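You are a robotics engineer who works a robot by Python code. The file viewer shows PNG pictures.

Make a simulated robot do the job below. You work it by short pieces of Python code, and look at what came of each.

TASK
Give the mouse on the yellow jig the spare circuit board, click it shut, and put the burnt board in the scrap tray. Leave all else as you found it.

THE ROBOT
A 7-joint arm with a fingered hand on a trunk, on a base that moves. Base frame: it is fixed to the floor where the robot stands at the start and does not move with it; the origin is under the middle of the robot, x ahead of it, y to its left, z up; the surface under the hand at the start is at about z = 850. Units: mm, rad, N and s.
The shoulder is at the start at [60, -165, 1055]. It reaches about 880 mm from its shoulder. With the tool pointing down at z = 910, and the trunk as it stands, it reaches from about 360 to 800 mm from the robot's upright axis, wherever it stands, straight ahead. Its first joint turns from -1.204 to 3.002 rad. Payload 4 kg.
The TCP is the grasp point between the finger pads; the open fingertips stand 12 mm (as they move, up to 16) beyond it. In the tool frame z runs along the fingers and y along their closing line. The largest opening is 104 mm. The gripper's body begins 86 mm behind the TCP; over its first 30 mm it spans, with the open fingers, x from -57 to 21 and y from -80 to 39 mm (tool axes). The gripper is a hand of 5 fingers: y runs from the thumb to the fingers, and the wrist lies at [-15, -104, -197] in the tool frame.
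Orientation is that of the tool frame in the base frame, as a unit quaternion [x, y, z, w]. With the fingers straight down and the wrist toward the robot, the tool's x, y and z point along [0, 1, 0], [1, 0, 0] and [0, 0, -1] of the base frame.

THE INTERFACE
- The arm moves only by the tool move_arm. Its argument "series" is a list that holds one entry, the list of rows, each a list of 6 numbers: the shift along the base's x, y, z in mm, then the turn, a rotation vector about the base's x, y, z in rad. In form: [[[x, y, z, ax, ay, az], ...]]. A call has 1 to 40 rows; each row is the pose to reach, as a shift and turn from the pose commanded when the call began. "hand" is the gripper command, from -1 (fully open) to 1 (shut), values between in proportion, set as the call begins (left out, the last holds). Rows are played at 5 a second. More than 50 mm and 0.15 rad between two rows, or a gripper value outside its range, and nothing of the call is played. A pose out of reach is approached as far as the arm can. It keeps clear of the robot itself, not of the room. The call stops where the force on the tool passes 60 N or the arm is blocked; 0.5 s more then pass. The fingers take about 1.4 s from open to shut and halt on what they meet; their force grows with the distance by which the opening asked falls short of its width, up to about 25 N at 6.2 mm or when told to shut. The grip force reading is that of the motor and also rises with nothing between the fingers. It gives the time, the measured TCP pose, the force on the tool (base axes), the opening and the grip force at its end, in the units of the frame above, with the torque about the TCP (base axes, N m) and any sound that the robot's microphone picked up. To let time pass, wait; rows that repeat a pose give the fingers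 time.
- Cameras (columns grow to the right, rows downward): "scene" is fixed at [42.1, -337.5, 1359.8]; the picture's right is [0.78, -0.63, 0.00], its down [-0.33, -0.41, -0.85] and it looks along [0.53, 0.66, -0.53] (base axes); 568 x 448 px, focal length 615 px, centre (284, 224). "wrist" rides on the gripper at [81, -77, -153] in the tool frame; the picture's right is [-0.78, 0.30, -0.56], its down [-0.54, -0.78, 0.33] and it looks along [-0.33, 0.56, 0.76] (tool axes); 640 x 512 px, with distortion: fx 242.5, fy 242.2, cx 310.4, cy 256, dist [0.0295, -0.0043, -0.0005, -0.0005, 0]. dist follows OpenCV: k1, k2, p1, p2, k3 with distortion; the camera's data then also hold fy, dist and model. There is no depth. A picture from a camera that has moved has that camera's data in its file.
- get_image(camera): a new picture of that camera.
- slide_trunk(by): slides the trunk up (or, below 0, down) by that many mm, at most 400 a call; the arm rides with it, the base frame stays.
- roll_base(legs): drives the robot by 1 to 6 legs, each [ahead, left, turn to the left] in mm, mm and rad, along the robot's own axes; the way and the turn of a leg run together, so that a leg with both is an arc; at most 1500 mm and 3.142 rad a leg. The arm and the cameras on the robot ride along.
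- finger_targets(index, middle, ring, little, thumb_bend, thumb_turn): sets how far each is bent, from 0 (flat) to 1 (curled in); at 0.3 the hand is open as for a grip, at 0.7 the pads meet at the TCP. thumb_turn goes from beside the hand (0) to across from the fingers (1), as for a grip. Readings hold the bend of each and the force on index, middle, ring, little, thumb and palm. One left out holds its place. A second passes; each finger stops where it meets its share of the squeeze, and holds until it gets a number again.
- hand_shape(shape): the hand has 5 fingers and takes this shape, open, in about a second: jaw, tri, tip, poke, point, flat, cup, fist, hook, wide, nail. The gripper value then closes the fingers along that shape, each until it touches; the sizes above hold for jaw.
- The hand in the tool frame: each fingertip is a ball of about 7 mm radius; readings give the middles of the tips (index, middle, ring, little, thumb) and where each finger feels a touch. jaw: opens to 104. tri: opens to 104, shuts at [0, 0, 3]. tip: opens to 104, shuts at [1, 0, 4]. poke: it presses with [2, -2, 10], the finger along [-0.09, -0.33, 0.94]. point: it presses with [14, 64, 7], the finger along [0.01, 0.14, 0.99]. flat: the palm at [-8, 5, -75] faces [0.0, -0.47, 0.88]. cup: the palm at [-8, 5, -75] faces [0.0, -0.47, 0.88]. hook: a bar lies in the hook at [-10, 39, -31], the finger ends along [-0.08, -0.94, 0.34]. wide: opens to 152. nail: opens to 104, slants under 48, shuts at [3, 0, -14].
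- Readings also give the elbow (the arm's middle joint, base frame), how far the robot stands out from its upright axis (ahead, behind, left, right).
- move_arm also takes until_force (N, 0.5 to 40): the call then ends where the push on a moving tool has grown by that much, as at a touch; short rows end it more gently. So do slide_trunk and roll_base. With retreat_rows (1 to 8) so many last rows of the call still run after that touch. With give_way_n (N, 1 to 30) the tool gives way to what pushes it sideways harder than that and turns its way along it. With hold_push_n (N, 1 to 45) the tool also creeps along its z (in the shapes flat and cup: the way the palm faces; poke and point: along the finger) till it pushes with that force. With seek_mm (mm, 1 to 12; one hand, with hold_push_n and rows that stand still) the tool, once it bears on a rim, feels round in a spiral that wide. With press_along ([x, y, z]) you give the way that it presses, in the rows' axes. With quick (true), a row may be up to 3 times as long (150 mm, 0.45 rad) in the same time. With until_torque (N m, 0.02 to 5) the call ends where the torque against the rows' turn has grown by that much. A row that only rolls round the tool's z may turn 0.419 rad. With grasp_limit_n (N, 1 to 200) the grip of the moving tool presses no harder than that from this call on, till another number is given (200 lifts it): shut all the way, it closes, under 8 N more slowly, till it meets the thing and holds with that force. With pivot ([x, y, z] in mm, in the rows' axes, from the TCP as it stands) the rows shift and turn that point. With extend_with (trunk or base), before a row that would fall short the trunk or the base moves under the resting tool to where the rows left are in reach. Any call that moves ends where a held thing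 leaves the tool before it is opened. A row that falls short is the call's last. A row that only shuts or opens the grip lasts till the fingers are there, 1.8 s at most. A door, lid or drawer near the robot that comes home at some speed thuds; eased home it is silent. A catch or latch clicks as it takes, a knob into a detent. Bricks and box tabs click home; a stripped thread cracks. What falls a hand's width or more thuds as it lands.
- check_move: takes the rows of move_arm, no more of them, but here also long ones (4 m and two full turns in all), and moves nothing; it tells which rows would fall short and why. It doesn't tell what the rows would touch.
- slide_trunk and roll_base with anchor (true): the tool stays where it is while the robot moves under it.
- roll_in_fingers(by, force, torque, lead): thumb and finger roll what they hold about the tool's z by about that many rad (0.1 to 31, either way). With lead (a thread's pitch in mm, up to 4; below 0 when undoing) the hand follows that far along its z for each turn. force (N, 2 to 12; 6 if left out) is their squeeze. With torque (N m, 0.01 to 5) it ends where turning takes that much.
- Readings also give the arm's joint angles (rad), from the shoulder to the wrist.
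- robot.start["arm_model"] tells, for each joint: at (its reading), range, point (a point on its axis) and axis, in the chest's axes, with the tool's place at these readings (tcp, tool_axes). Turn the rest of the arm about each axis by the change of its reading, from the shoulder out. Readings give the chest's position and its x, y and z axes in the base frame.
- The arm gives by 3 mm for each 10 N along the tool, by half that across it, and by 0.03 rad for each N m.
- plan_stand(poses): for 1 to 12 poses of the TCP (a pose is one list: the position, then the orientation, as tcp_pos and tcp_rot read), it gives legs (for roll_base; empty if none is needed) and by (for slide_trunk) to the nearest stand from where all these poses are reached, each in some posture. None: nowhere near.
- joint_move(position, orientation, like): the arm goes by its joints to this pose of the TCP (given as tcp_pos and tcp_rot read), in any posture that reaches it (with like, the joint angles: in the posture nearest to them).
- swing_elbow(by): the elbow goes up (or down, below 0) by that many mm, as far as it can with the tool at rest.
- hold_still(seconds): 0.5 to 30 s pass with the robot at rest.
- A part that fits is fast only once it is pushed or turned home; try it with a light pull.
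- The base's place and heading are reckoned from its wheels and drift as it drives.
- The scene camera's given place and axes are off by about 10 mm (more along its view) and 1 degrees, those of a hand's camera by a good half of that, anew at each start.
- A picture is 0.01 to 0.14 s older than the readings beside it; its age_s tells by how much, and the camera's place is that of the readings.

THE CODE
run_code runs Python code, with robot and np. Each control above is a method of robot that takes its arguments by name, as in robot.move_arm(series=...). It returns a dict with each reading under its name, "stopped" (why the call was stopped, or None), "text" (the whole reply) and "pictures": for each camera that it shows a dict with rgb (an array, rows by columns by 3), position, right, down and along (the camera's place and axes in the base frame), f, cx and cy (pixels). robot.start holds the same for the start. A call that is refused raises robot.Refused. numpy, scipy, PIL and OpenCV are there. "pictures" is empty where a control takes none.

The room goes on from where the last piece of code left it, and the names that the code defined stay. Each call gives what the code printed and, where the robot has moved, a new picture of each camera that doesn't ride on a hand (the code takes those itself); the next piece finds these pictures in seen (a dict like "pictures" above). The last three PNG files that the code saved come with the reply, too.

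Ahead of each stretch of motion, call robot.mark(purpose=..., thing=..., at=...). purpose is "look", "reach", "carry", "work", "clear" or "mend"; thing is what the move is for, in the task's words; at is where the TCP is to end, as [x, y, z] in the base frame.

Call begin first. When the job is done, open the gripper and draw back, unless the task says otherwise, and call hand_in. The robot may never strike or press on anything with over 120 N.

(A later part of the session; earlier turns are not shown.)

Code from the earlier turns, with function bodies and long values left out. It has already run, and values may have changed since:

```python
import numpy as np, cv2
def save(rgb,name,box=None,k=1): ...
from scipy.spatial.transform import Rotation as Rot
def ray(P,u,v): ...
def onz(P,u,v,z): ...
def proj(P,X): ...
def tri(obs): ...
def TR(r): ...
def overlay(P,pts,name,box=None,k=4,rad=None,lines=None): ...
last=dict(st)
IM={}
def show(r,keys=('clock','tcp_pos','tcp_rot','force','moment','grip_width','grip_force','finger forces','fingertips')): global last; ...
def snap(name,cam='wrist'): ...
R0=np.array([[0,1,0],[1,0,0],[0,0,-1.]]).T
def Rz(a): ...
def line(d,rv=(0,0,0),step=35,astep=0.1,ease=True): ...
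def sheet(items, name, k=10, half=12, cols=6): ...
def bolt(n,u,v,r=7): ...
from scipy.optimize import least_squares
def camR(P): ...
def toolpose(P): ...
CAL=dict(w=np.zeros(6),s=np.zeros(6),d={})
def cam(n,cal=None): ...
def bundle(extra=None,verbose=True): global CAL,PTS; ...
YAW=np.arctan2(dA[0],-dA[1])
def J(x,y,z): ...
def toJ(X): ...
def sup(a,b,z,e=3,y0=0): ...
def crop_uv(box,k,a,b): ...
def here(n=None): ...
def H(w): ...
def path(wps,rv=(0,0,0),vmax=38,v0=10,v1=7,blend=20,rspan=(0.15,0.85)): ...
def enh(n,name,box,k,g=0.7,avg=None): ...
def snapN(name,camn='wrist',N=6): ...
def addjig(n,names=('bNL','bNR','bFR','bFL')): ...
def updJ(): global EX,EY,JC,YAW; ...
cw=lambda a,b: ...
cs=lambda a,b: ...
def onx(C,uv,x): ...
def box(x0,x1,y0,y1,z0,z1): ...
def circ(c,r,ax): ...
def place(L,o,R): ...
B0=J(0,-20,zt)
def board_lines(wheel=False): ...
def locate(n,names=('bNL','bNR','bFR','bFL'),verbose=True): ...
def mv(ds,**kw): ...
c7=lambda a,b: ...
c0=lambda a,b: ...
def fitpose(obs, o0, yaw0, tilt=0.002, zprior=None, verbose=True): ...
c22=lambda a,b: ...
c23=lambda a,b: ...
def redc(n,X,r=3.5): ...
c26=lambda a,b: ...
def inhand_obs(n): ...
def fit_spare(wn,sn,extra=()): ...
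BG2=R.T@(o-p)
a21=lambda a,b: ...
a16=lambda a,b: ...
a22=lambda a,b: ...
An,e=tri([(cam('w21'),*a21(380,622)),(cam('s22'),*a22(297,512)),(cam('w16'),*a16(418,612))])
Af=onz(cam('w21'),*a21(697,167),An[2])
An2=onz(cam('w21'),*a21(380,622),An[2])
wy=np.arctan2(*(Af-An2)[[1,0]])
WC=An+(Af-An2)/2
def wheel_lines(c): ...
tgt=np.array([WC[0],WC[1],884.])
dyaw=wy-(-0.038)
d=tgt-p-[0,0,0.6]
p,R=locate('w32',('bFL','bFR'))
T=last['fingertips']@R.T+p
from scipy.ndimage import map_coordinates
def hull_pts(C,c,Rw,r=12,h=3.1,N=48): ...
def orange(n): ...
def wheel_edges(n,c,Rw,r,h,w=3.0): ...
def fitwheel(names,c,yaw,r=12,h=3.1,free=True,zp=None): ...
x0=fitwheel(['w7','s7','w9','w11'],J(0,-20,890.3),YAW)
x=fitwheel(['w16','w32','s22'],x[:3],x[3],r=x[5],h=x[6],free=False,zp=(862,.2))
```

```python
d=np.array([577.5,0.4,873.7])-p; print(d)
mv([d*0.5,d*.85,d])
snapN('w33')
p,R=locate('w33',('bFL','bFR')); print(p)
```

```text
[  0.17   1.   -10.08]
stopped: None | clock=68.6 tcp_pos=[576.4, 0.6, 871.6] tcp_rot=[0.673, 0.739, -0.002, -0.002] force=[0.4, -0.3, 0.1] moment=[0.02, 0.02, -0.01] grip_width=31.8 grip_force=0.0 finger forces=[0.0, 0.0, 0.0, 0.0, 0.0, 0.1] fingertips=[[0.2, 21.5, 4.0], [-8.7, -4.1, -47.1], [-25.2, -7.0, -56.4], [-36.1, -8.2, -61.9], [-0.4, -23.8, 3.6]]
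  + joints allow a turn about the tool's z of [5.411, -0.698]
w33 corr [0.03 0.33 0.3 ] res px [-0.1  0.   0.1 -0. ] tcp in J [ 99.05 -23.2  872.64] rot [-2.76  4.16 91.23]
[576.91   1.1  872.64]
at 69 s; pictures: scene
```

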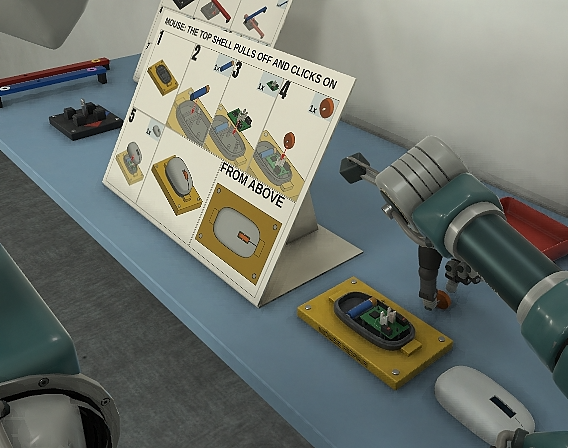

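```python
mv([[0.3,-0.3,0.8]]*3,hand=1,grasp_limit_n=7)
snapN('w34');snapN('s34','scene')
p,R=locate('w34',('bFL','bFR')); print(p)
overlay(cam('w34'),None,'a.png',(270,260,350,340),12,7,lines=place(wheel_lines((0,0,0)),p+R@[0.3,0.3,12.3],R@R0.T))
overlay(cam('s34'),None,'b.png',(415,265,475,325),14,7,lines=place(wheel_lines((0,0,0)),p+R@[0.3,0.3,12.3],R@R0.T))
```

```text
stopped: None | clock=70.7 tcp_pos=[576.9, 2.9, 874.9] tcp_rot=[0.673, 0.739, -0.002, -0.002] force=[0.2, 0.3, 1.0] moment=[0.0, -0.04, 0.01] grip_width=2.9 grip_force=3.5 finger forces=[5.0, 0.1, 0.1, 0.1, 3.8, 0.0] fingertips=[[0.6, 8.0, 4.1], [-7.9, -4.1, -53.2], [-25.6, -7.2, -59.5], [-35.7, -8.3, -66.6], [0.1, -10.9, 3.1]]
  + mean force [0.45, 0.13, 0.99]
  + touch [[1.1, 2.7, 5.4], None, None, None, [0.1, -3.9, 3.3]]
  + joints allow a turn about the tool's z of [5.411, -0.698]
w34 corr [ 0.19  0.08 -0.45] res px [ 0.   0.1 -0.1 -0.1] tcp in J [ 99.76 -22.64 874.46] rot [-2.8   4.81 90.93]
[577.6    1.67 874.46]
at 71 s; pictures: scene, a.png, b.png
```

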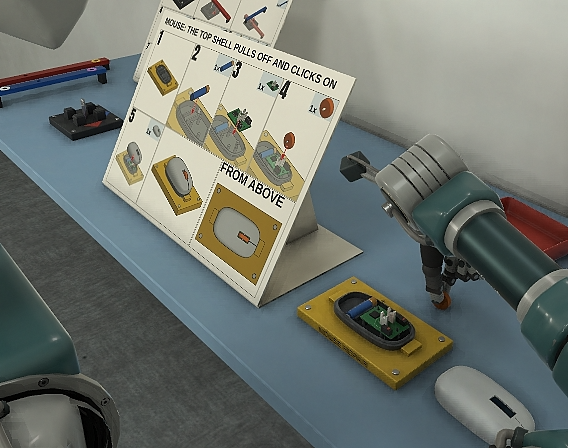

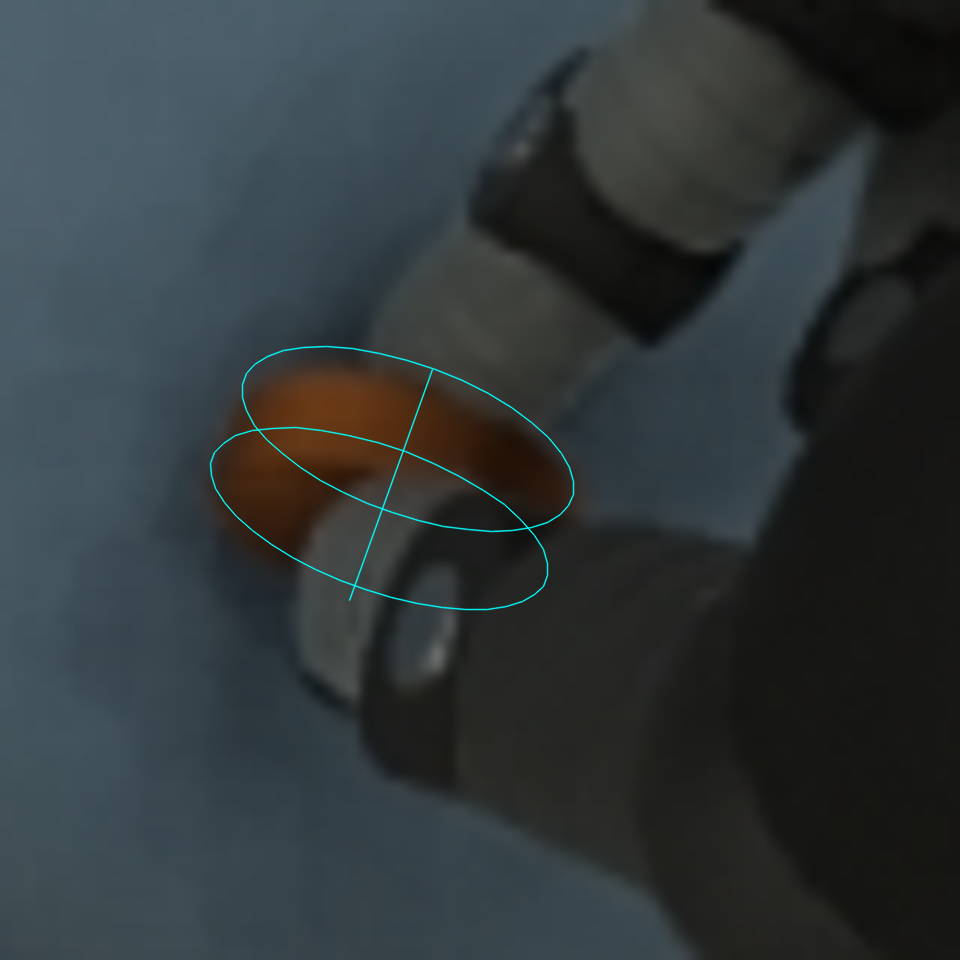

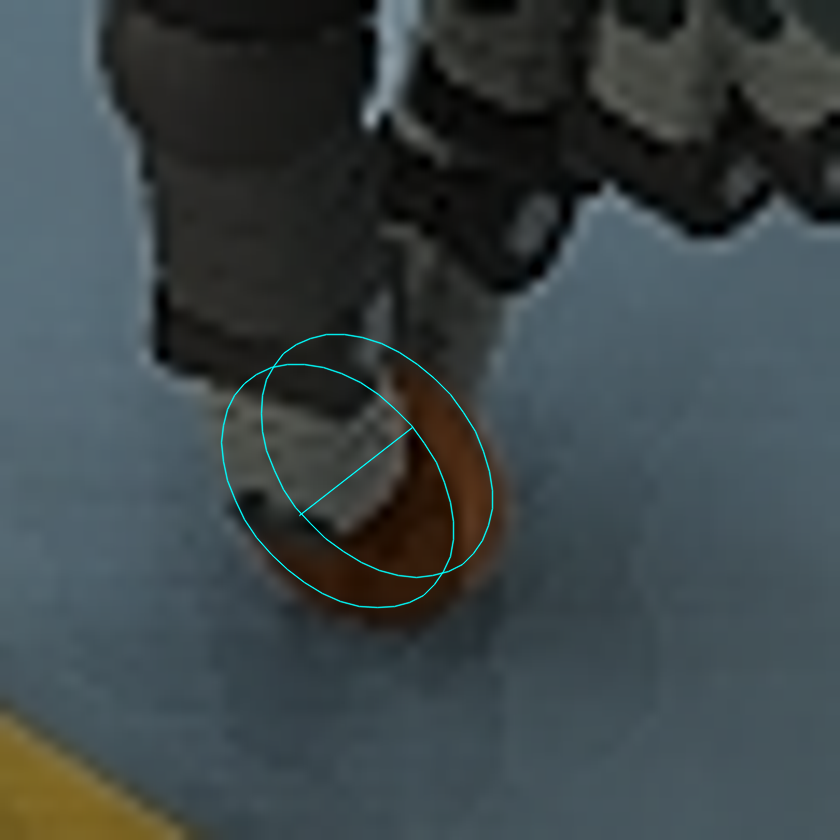

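```python
robot.mark(purpose="carry",thing="the scroll wheel",at=J(0,-20,903).tolist())
mv([[0,0,2],[0,0,7],[-1,0,16],[-3,0,28],[-7,0,39],[-12,0,46]])
snapN('w35');snapN('s35','scene')
p,R=locate('w35',('bFL','bFR')); print(p)
x=fitwheel(['w35','s35'],p+R@[0,-0.8,13],0.09,r=12.0,h=2.9,free=False)
Rw=Rz(x[3])@Rot.from_rotvec([0,x[4],0]).as_matrix()
print('in tool',R.T@(x[:3]-p))
overlay(cam('w35'),None,'a.png',(270,260,350,340),12,7,lines=place(wheel_lines((0,0,0)),x[:3],Rw))
u,v=proj(cam('s35'),x[:3])[0].astype(int)
overlay(cam('s35'),None,'b.png',(u-30,v-35,u+30,v+25),14,7,lines=place(wheel_lines((0,0,0)),x[:3],Rw))
enh('w35','c.png',(270,260,350,340),12)
```

```text
stopped: None | clock=72.3 tcp_pos=[565.0, -0.3, 918.9] tcp_rot=[0.674, 0.739, -0.002, -0.001] force=[-0.4, 0.5, 0.3] moment=[0.02, 0.0, 0.0] grip_width=1.1 grip_force=2.7 finger forces=[3.3, 0.0, 0.1, 0.0, 3.3, 0.0] fingertips=[[1.8, 8.0, 4.8], [-7.5, -4.1, -54.9], [-25.2, -5.7, -61.6], [-36.6, -7.7, -67.0], [0.1, -10.9, 3.1]]
  + touch [[1.6, 3.1, 5.3], None, None, None, [-0.3, -3.8, 2.8]]
  + joints allow a turn about the tool's z of [5.411, -0.698]
w35 corr [ 0.41  0.07 -0.22] res px [ 0.1 -0.  -0.2  0. ] tcp in J [ 88.08 -24.78 918.49] rot [-3.26  2.78 91.95]
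[565.97  -0.71 918.49]
wheel [565.67  -1.69 904.45] yaw,tilt [164.68  70.9 ] r,h [12.01  2.9 ] n [26, 28] rms px 0.2438379674694586
in tool [-0.91 -0.35 14.05]
at 72 s; pictures: scene, a.png, b.png, c.png
```

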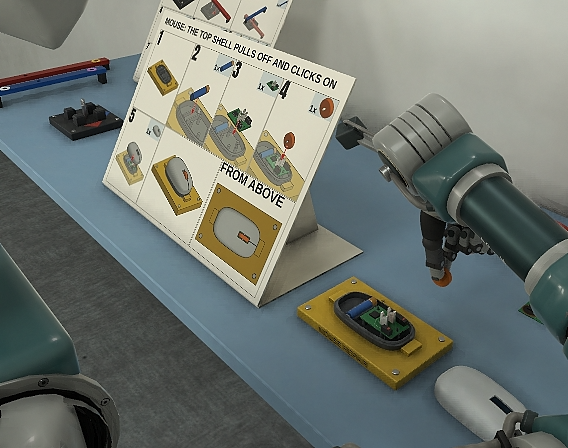

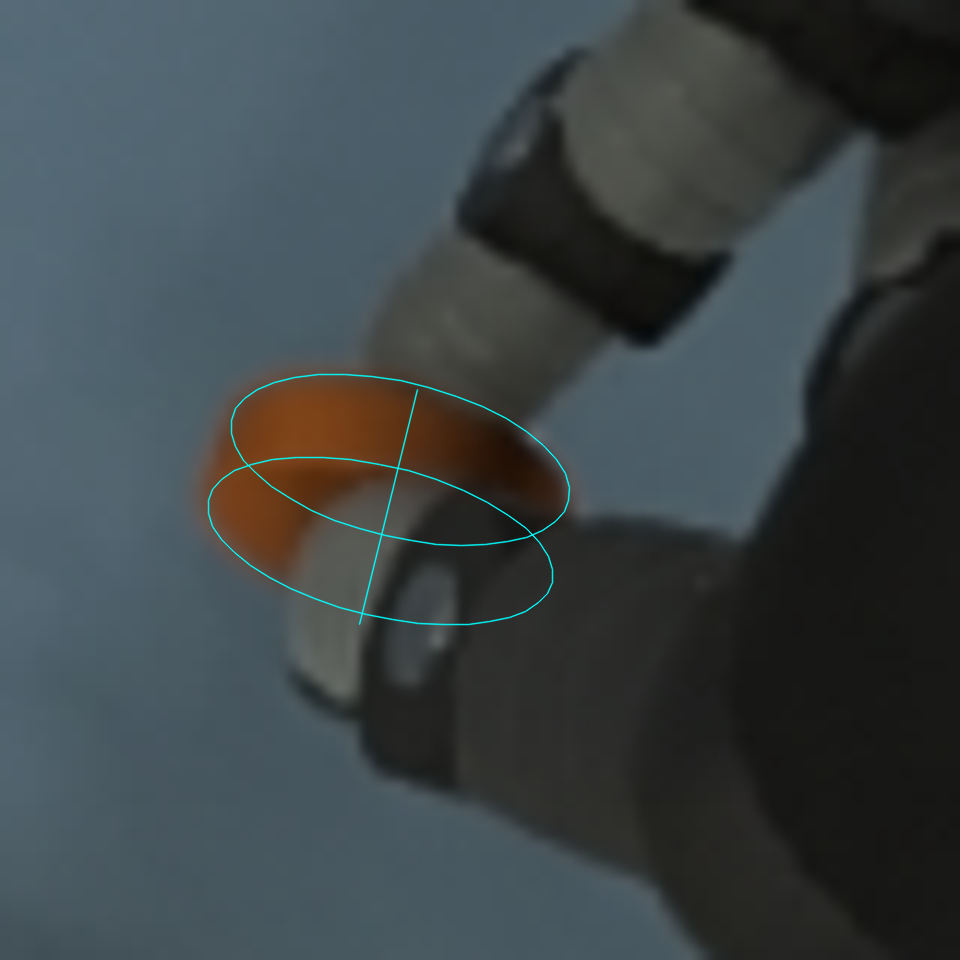

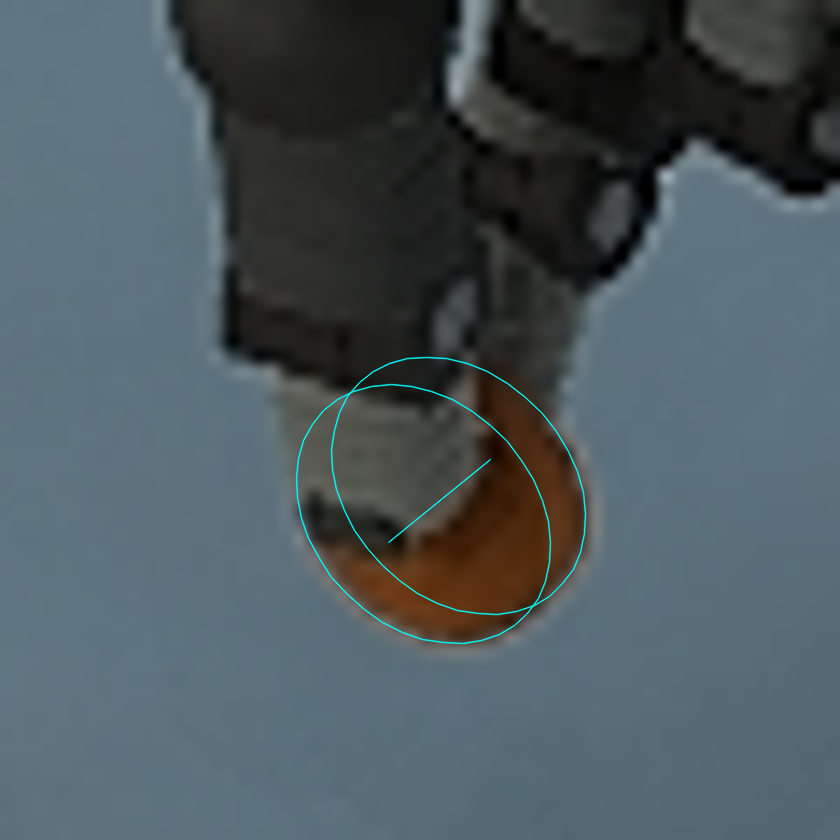

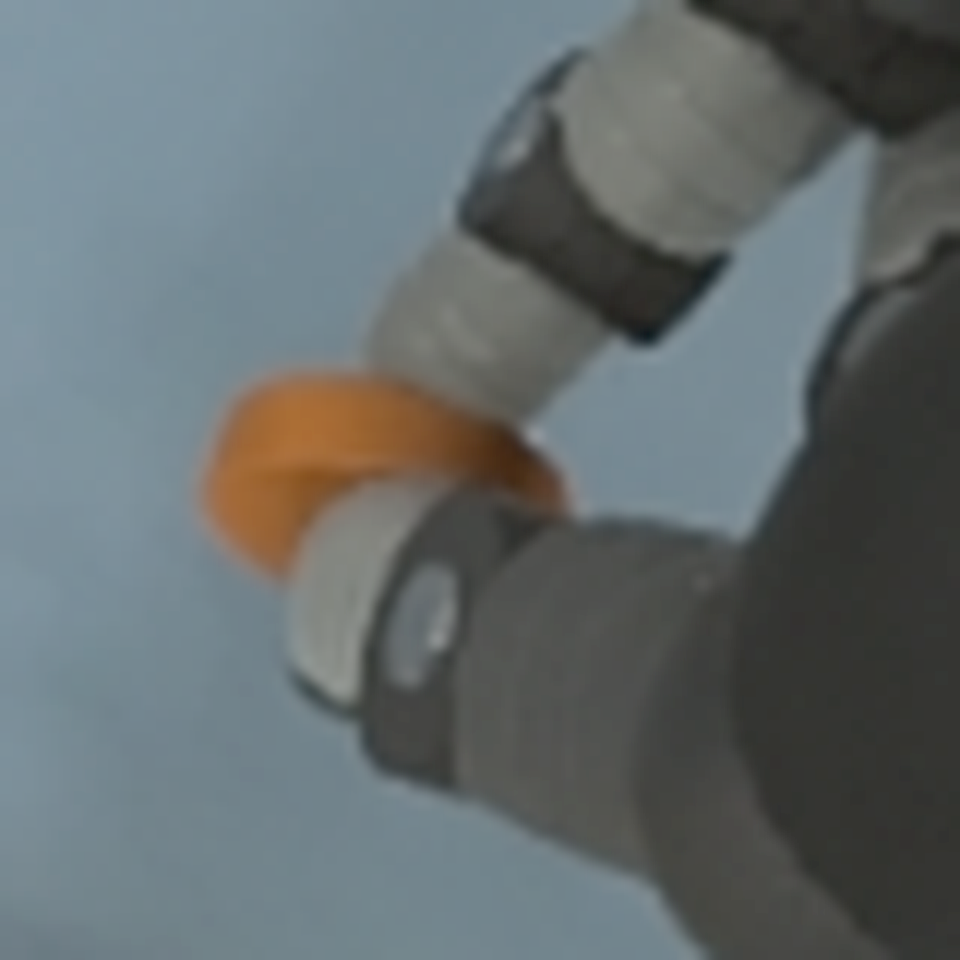

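```python
WG2=R.T@(x[:3]-p); WR2=R.T@Rw
dR=Rz(YAW)@(Rz(0.16)@Rot.from_rotvec([0,0.062,0]).as_matrix()).T
rv=Rot.from_matrix(dR).as_rotvec(); Rn=dR@R
WS=J(0.1,-20,890.3)
tgt=WS+[0,0,17.5]-Rn@WG2; d=tgt-p; print(d,rv)
show(robot.move_arm(series=[path([[-20,0,8],[d[0]+10,d[1],8],d],rv=rv,blend=20,vmax=24,v0=8,v1=4,rspan=(0,.8))]))
snapN('w36');snapN('s36','scene')
p,R=locate('w36',('bNL','bFL')); print('wheel J',toJ(p+R@WG2),Rot.from_matrix(R@WR2@Rz(YAW).T).as_rotvec()*1000)
L=place(wheel_lines((0,0,0)),p+R@WG2,R@WR2)
overlay(cam('w36'),None,'a.png',(260,260,350,340),12,7,lines=L)
overlay(cam('s36'),None,'b.png',(355,270,425,345),14,7,lines=L)
```

```text
[-88.5    3.83   3.35] [ 0.01 -0.06 -0.14]
stopped: None | clock=74.0 tcp_pos=[478.1, 5.0, 923.7] tcp_rot=[0.723, 0.691, 0.02, 0.023] force=[0.3, -0.5, -0.2] moment=[0.03, 0.0, 0.0] grip_width=0.6 grip_force=2.9 finger forces=[3.5, 0.0, 0.0, 0.0, 3.5, 0.0] fingertips=[[1.3, 8.5, 5.3], [-7.6, -3.9, -53.9], [-25.2, -5.7, -61.6], [-36.6, -7.7, -67.0], [0.8, -11.0, 2.9]]
  + touch [[0.6, 2.8, 5.5], None, None, None, [1.1, -5.0, 3.3]]
  + joints allow a turn about the tool's z of [5.236, -1.047]
w36 corr [-0.07  0.03 -0.04] res px [-0.1 -0.1  0.1  0.1] tcp in J [  0.22 -18.13 923.71] rot [ -1.5  -60.57 -45.38]
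wheel J [  0.67 -19.07 909.67] [-1.8   7.29  6.25]
at 74 s; pictures: scene, a.png, b.png
```

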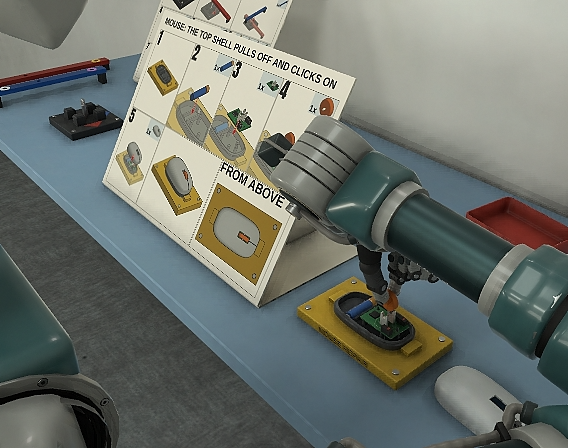

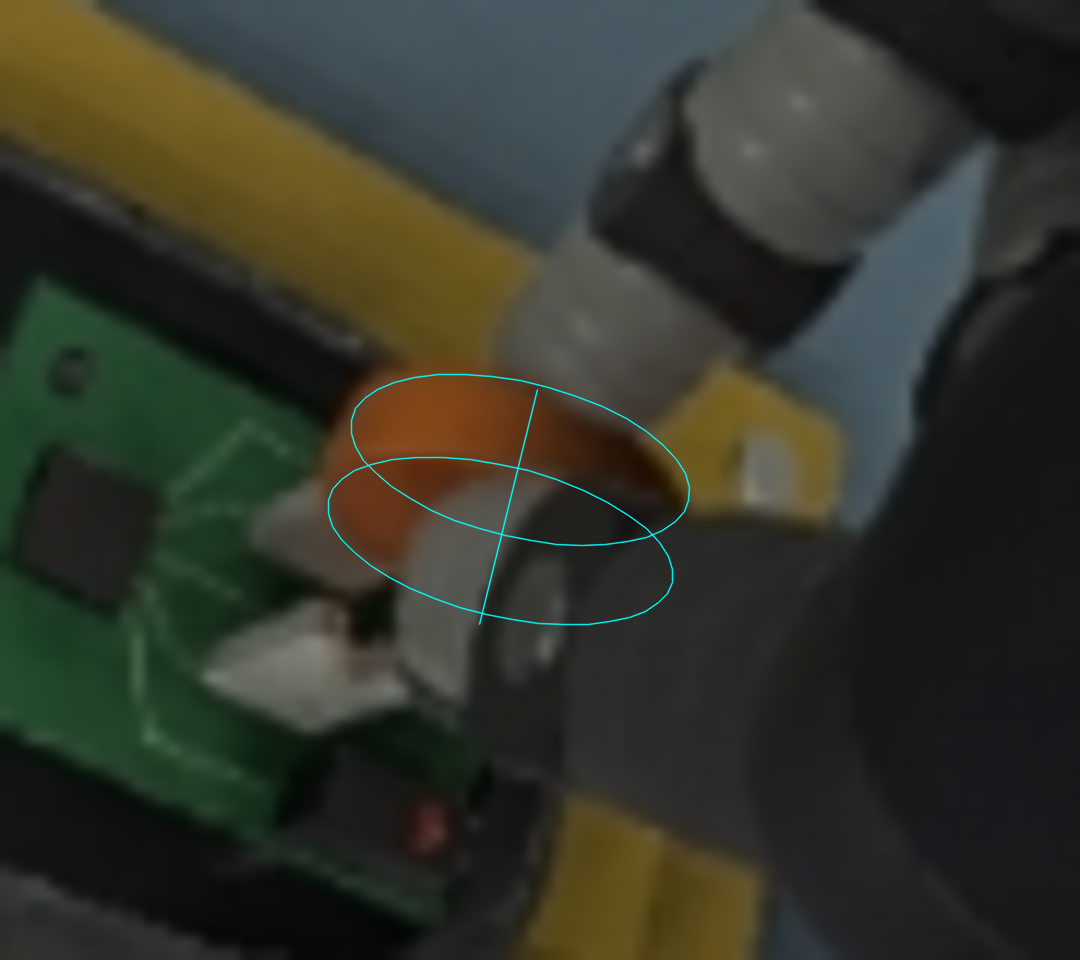

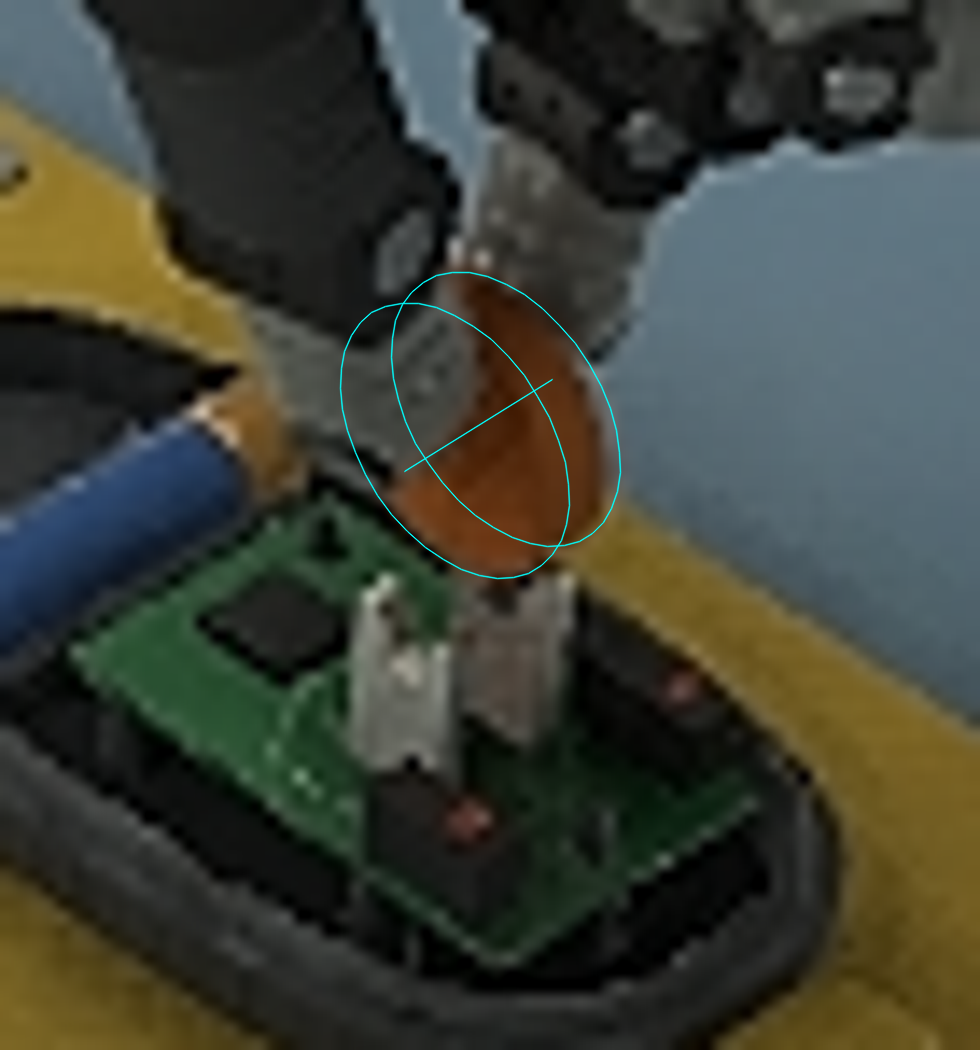

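```python
def wheel_edges(n,c,Rw,r,h,w=2.8):
    C=cam(n); M,uv=hull_pts(C,c,Rw,r,h); cen=uv.mean(0); A=IM[n]['rgb'].astype(float); out=[]
    tips=proj(C,C['p']+IM[n]['tips'][[0,4]]@C['R'].T)
    for i in range(len(uv)):
        tg=uv[(i+1)%len(uv)]-uv[i-1]; nr=np.array([tg[1],-tg[0]]); nr/=np.linalg.norm(nr)
        if nr@(uv[i]-cen)<0: nr=-nr
        s=np.linspace(-w,w,25); P=np.stack([map_coordinates(A[...,k],[uv[i,1]+s*nr[1],uv[i,0]+s*nr[0]],order=1) for k in range(3)],1)
        ci,co=P[:3].mean(0),P[-3:].mean(0)
        if ci[0]<1.55*ci[1] or ci[0]<35 or co[0]>1.4*co[1] or np.linalg.norm(ci-co)<25: continue
        # weigh brightness most: colour is blurred
        Wt=np.eye(3)*.25+np.ones((3,3))/3
        pr=((P-co)@Wt)@((ci-co)@Wt)/np.sum(((ci-co)@Wt)**2)
        k=np.where(pr<.5)[0]
        if len(k)==0 or k[0]==0: continue
        k=k[0]; ss=s[k-1]+(s[k]-s[k-1])*(pr[k-1]-.5)/(pr[k-1]-pr[k])
        if MASK.get(n) and MASK[n](uv[i]): continue
        out.append((M[i]/[h,r,r],uv[i]+ss*nr,nr))
    return C,out
MASK={}
x0=fitwheel(['w7','s7','w9','w11'],J(0,-20,890.3),YAW); print('orig seat',toJ(x0[:3]))
wr,wh=x0[5],x0[6]
x=fitwheel(['w35','s35'],cam('w35')['p']+cam('w35')['R']@WG2,0.16,r=wr,h=wh,free=False); print(cam('w35')['R'].T@(x[:3]-cam('w35')['p']))
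x=fitwheel(['w36','s36'],p+R@WG2,YAW,r=wr,h=wh,free=False); print(toJ(x[:3]),R.T@(x[:3]-p))
Rw=Rz(x[3])@Rot.from_rotvec([0,x[4],0]).as_matrix()
L=place(wheel_lines((0,0,0)),x[:3],Rw)
overlay(cam('w36'),None,'a.png',(260,260,350,340),12,7,lines=L)
overlay(cam('s36'),None,'b.png',(355,270,425,345),14,7,lines=L)
```

```text
wheel [477.85   2.02 890.  ] yaw,tilt [14.68 21.83] r,h [12.41  2.99] n [40, 34, 38, 39] rms px 0.5599844477786678
orig seat [  0.03 -20.19 890.  ]
wheel [565.27  -1.82 905.16] yaw,tilt [106.53  11.79] r,h [12.41  2.99] n [29, 27] rms px 0.320088867063036
[-1.   -0.76 13.34]
wheel [477.81   3.52 910.06] yaw,tilt [-58.57 -50.68] r,h [12.41  2.98] n [28, 29] rms px 0.7611000954884234
[  0.03 -18.69 910.06] [-0.57 -0.98 13.62]
at 74 s; pictures: a.png, b.png
```

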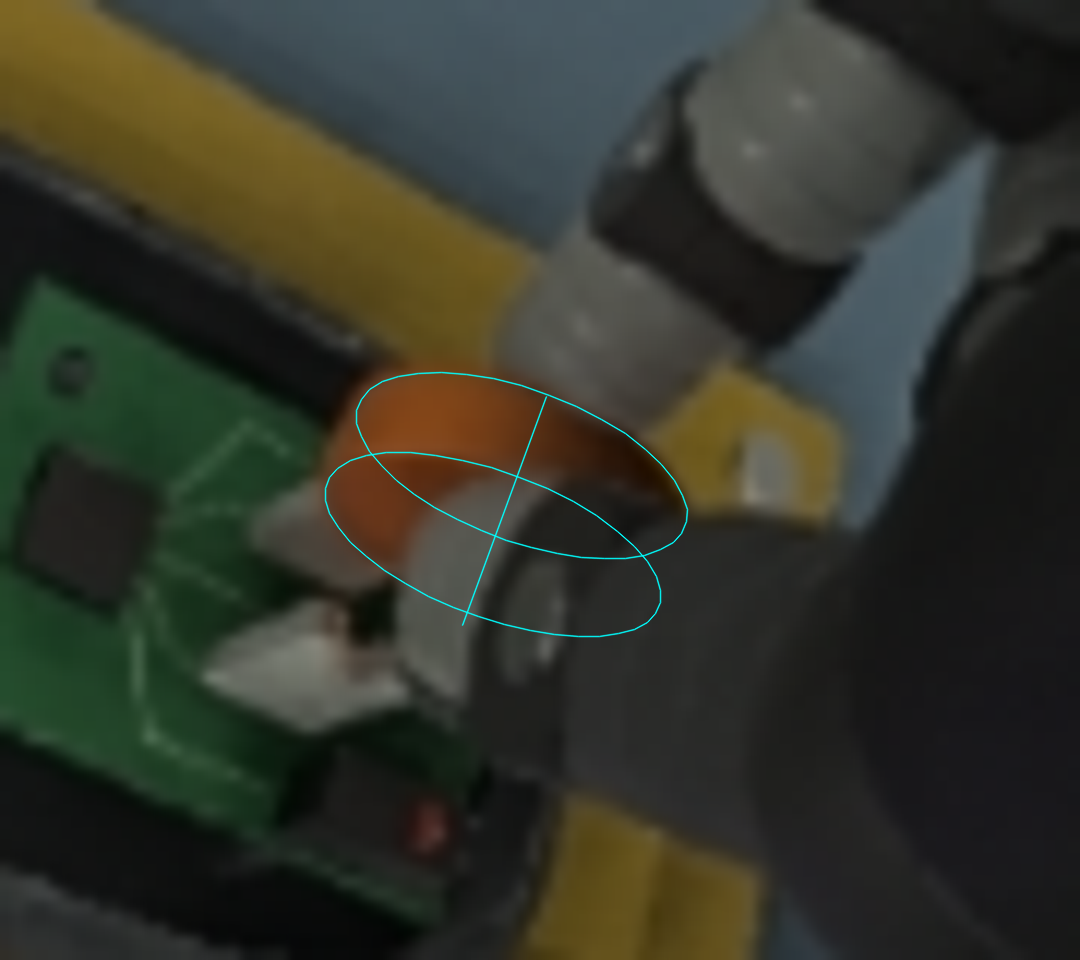

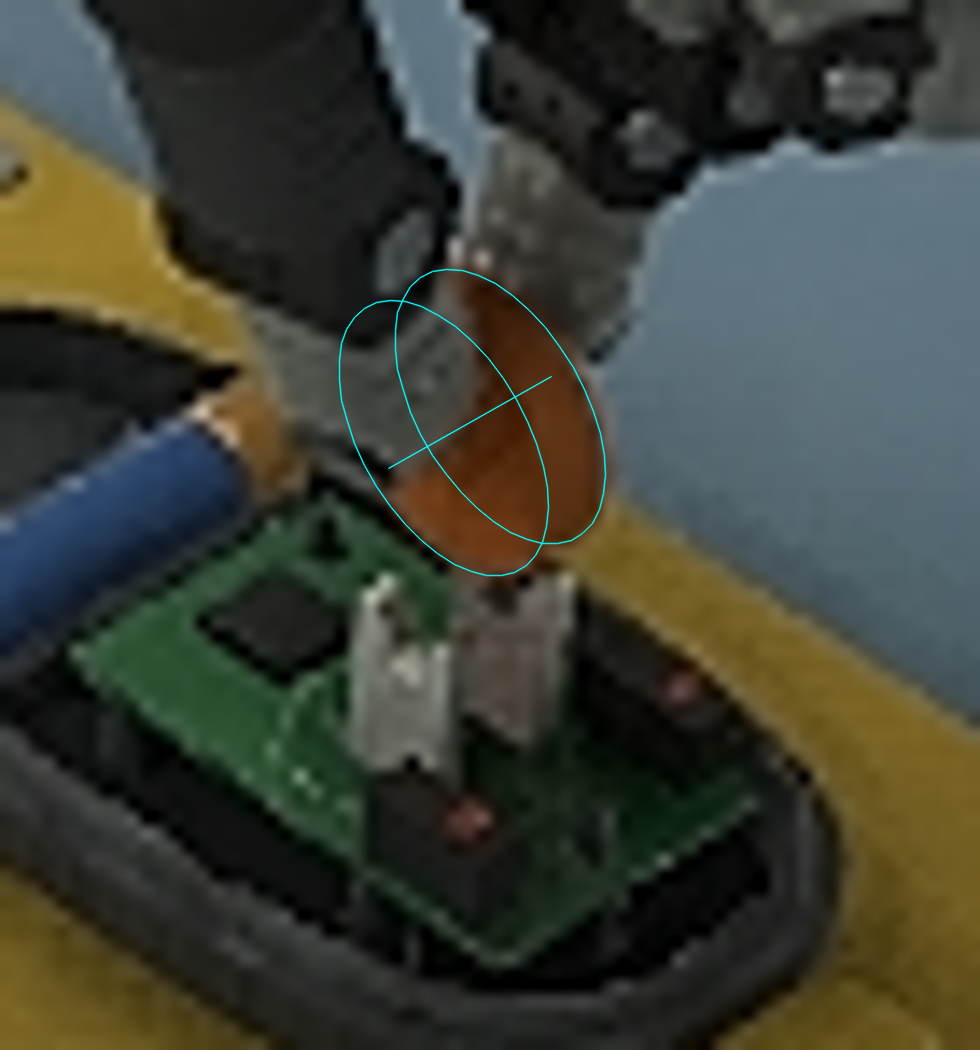

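```python
WG2=np.array([-0.7,-0.75,13.7])
rv=np.array([0,0.028,0.045]); dR=Rot.from_rotvec(rv).as_matrix()
d=J(0.1,-19.7,903.5)-dR@R@WG2-p; print(d)
robot.mark(purpose="work",thing="the scroll wheel",at=(J(0.1,-20,890)-dR@R@WG2).tolist())
mv([np.r_[d*[.6,.6,.25],rv*.6],np.r_[d*[1,1,.5],rv],np.r_[d*[1,1,.78],rv],np.r_[d,rv]],until_force=2)
snapN('w37');snapN('s37','scene')
p,R=locate('w37',('bNL','bFL')); print('wheel J',toJ(p+R@WG2))
x=fitwheel(['w37','s37'],p+R@WG2,YAW,r=wr,h=wh,free=False); print(toJ(x[:3]),R.T@(x[:3]-p))
Rw=Rz(x[3])@Rot.from_rotvec([0,x[4],0]).as_matrix()
L=place(wheel_lines((0,0,0)),x[:3],Rw)
overlay(cam('w37'),None,'a.png',(260,260,350,340),12,7,lines=L)
enh('s37','b.png',(355,270,425,345),14)
enh('w37','c.png',(260,260,350,340),12)
```

```text
[ 0.21 -0.86 -6.49]
stopped: None | clock=75.2 tcp_pos=[479.8, 3.2, 916.7] tcp_rot=[0.708, 0.706, 0.014, 0.014] force=[0.7, 0.6, -0.6] moment=[-0.03, 0.03, 0.05] grip_width=0.6 grip_force=3.5 finger forces=[3.4, 0.0, 0.0, 0.0, 3.6, 0.1] fingertips=[[1.3, 8.5, 5.3], [-7.6, -3.9, -53.9], [-25.2, -5.7, -61.6], [-36.6, -7.7, -67.0], [0.8, -11.0, 2.9]]
  + touch [[0.5, 2.2, 4.8], None, None, None, [1.3, -4.3, 2.6]]
  + joints allow a turn about the tool's z of [5.236, -1.047]
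w37 corr [-0.29 -0.28  0.03] res px [-0.1  0.   0.1  0. ] tcp in J [  1.4  -18.92 916.66] rot [  0.69 -36.85  -1.35]
wheel J [  1.14 -19.6  902.94]
wheel [478.67   3.35 902.  ] yaw,tilt [33.23 45.39] r,h [12.41  2.99] n [29, 29] rms px 0.8236375979315179
[  0.88 -18.88 902.  ] [ 0.01 -1.06 14.62]
at 75 s; pictures: scene, a.png, b.png, c.png
```

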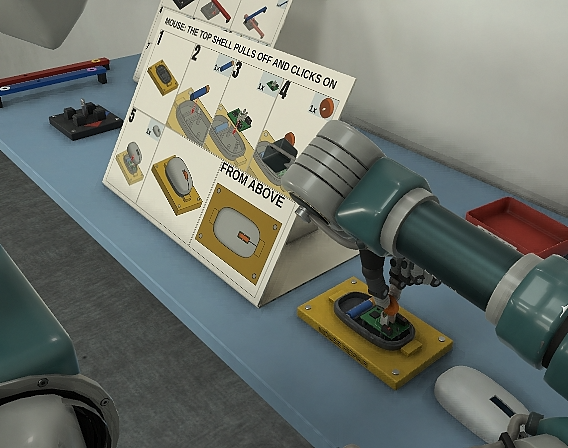

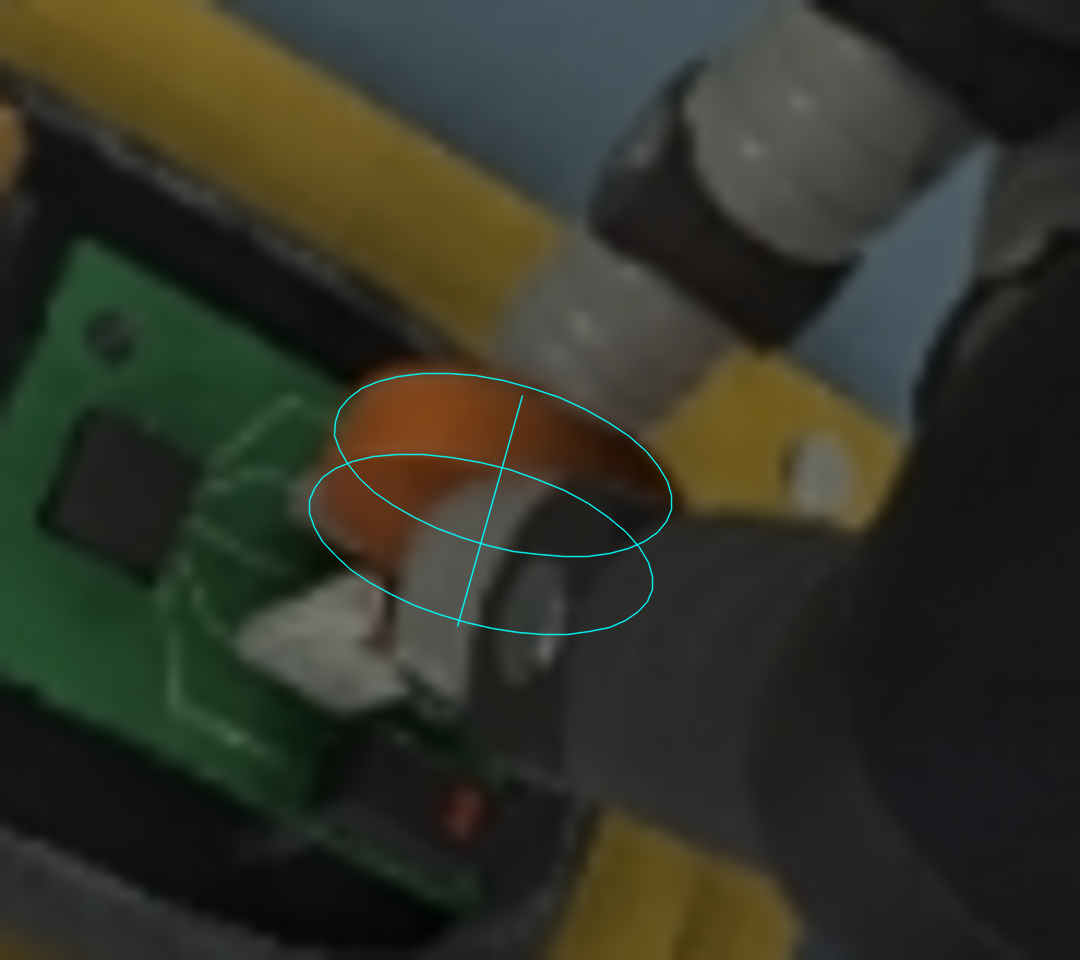

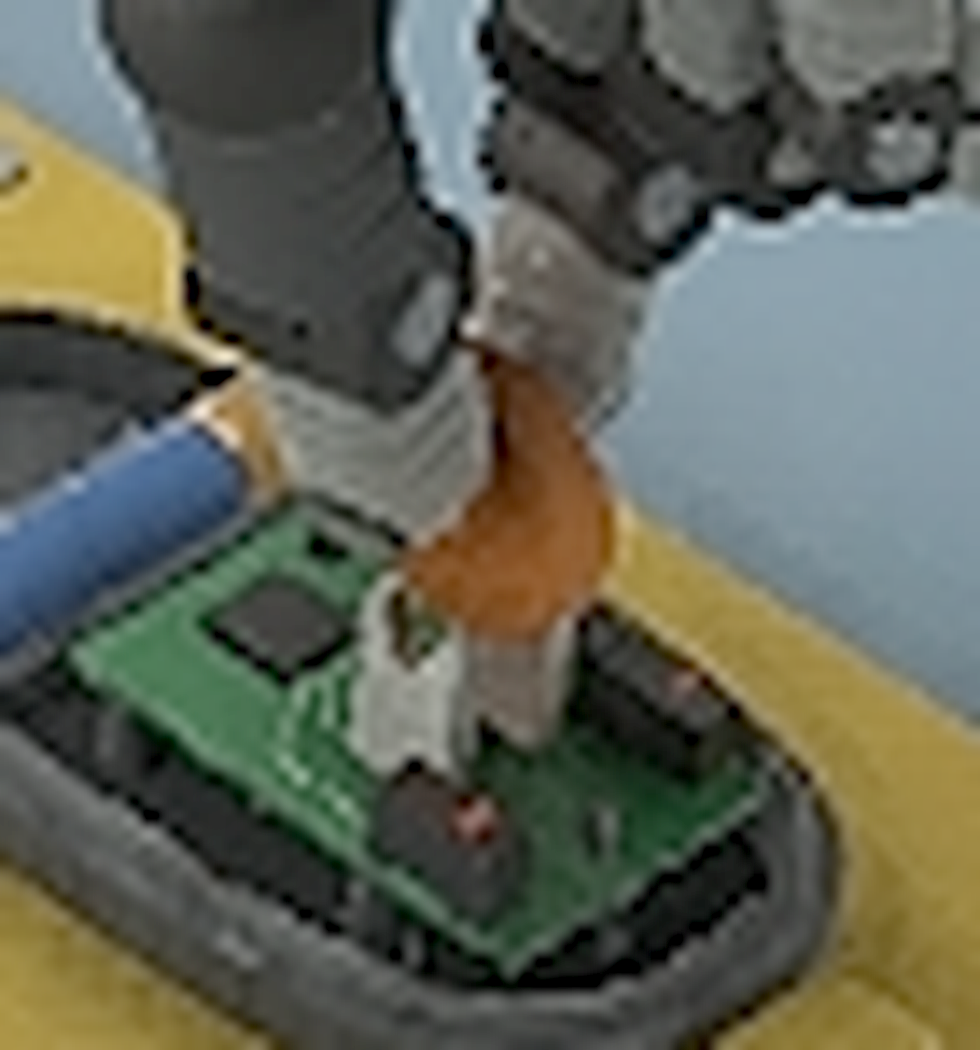

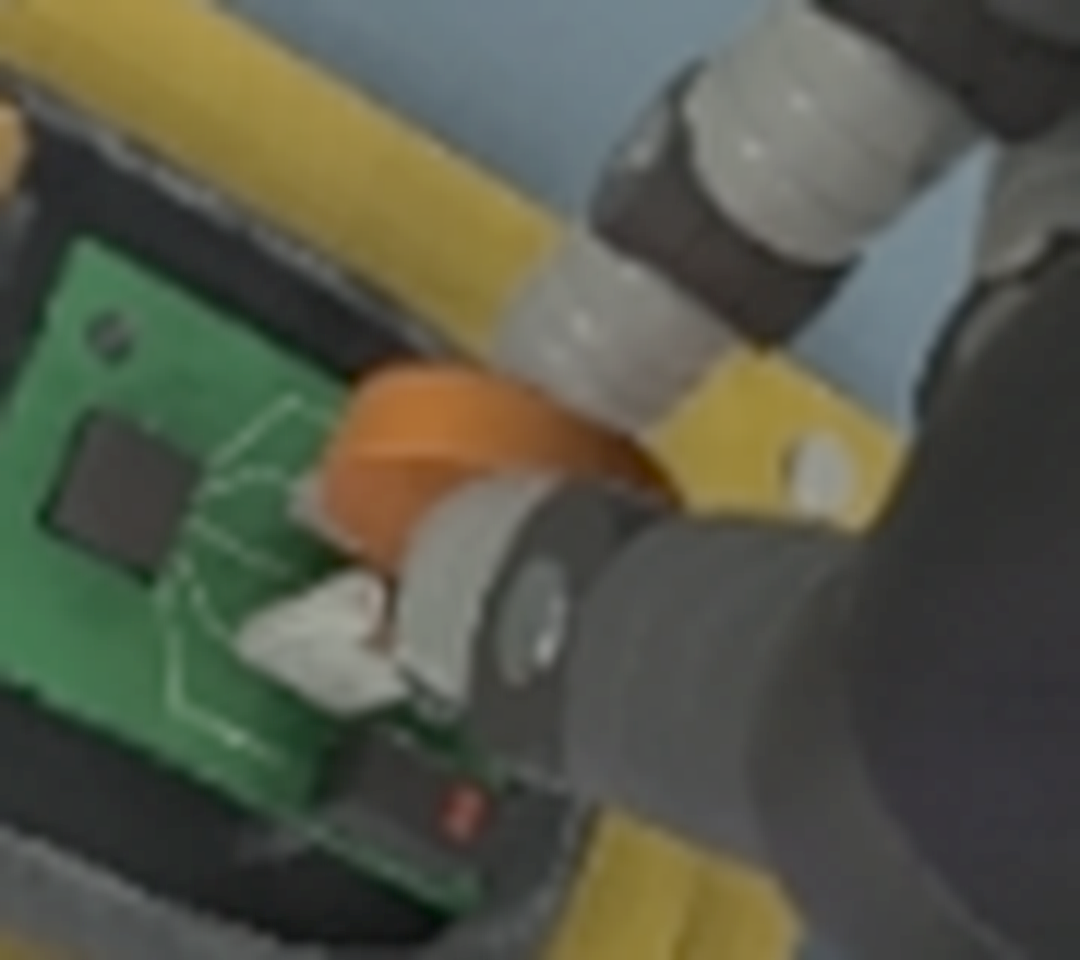

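```python
mv([[-0.6,-0.3,-1.5],[-0.8,-0.4,-4],[-0.8,-0.4,-7],[-0.8,-0.4,-9.5],[-0.8,-0.4,-11.2],[-0.8,-0.4,-12.4],[-0.8,-0.4,-13.3]],until_force=1.8)
snapN('w38');snapN('s38','scene')
p,R=locate('w38',('bNL','bFL')); print('wheel J',toJ(p+R@WG2))
x=fitwheel(['w38','s38'],p+R@WG2,YAW,r=wr,h=wh,free=False); print(toJ(x[:3]),R.T@(x[:3]-p))
def wheel_lines(c): return circ((c[0]-3,c[1],c[2]),12.4,'x')+circ((c[0]+3,c[1],c[2]),12.4,'x')+[[(c[0]-9,c[1],c[2]),(c[0]+9,c[1],c[2])]]
L=place(wheel_lines((0,0,0)),J(0,-20.1,890),Rz(YAW))
overlay(cam('w38'),None,'a.png',(260,260,350,340),12,7,lines=L)
overlay(cam('s38'),None,'b.png',(355,270,425,345),14,7,lines=L)
enh('s38','c.png',(355,270,425,345),14)
```

```text
stopped: stopped in row 7: the force on the tool changed by as much as was asked; the commanded pose now lies on the row's line, as far along as the tool got | clock=77.4 tcp_pos=[477.0, 3.6, 905.2] tcp_rot=[0.708, 0.706, 0.014, 0.014] force=[0.1, 0.2, 2.5] moment=[-0.01, -0.04, -0.03] grip_width=2.3 grip_force=4.1 finger forces=[6.3, 0.0, 0.0, 0.0, 3.9, 0.1] fingertips=[[1.1, 6.6, 4.3], [-7.6, -3.5, -55.5], [-25.2, -5.7, -61.6], [-36.6, -7.7, -67.0], [0.3, -10.2, 2.3]]
  + touch [[1.1, 4.5, 5.5], None, None, None, [-0.4, -5.1, 3.4]]
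  + joints allow a turn about the tool's z of [5.236, -1.047]
  + stopped in row 7 the force on the tool changed by as much as was asked; the commanded pose now lies on the row's line, as far along as the tool got
w38 corr [ 0.13 -0.19 -0.19] res px [ 0.1 -0.1 -0.1  0.2] tcp in J [ -0.49 -18.53 904.67] rot [  1.57 -37.42  -1.61]
wheel J [ -0.74 -19.2  890.95]
wheel [477.04   2.39 891.73] yaw,tilt [62.03 45.63] r,h [12.43  2.99] n [31, 22] rms px 0.8533360577400084
[ -0.76 -19.8  891.73] [-1.3  -0.73 12.92]
at 77 s; pictures: scene, a.png, b.png, c.png
```

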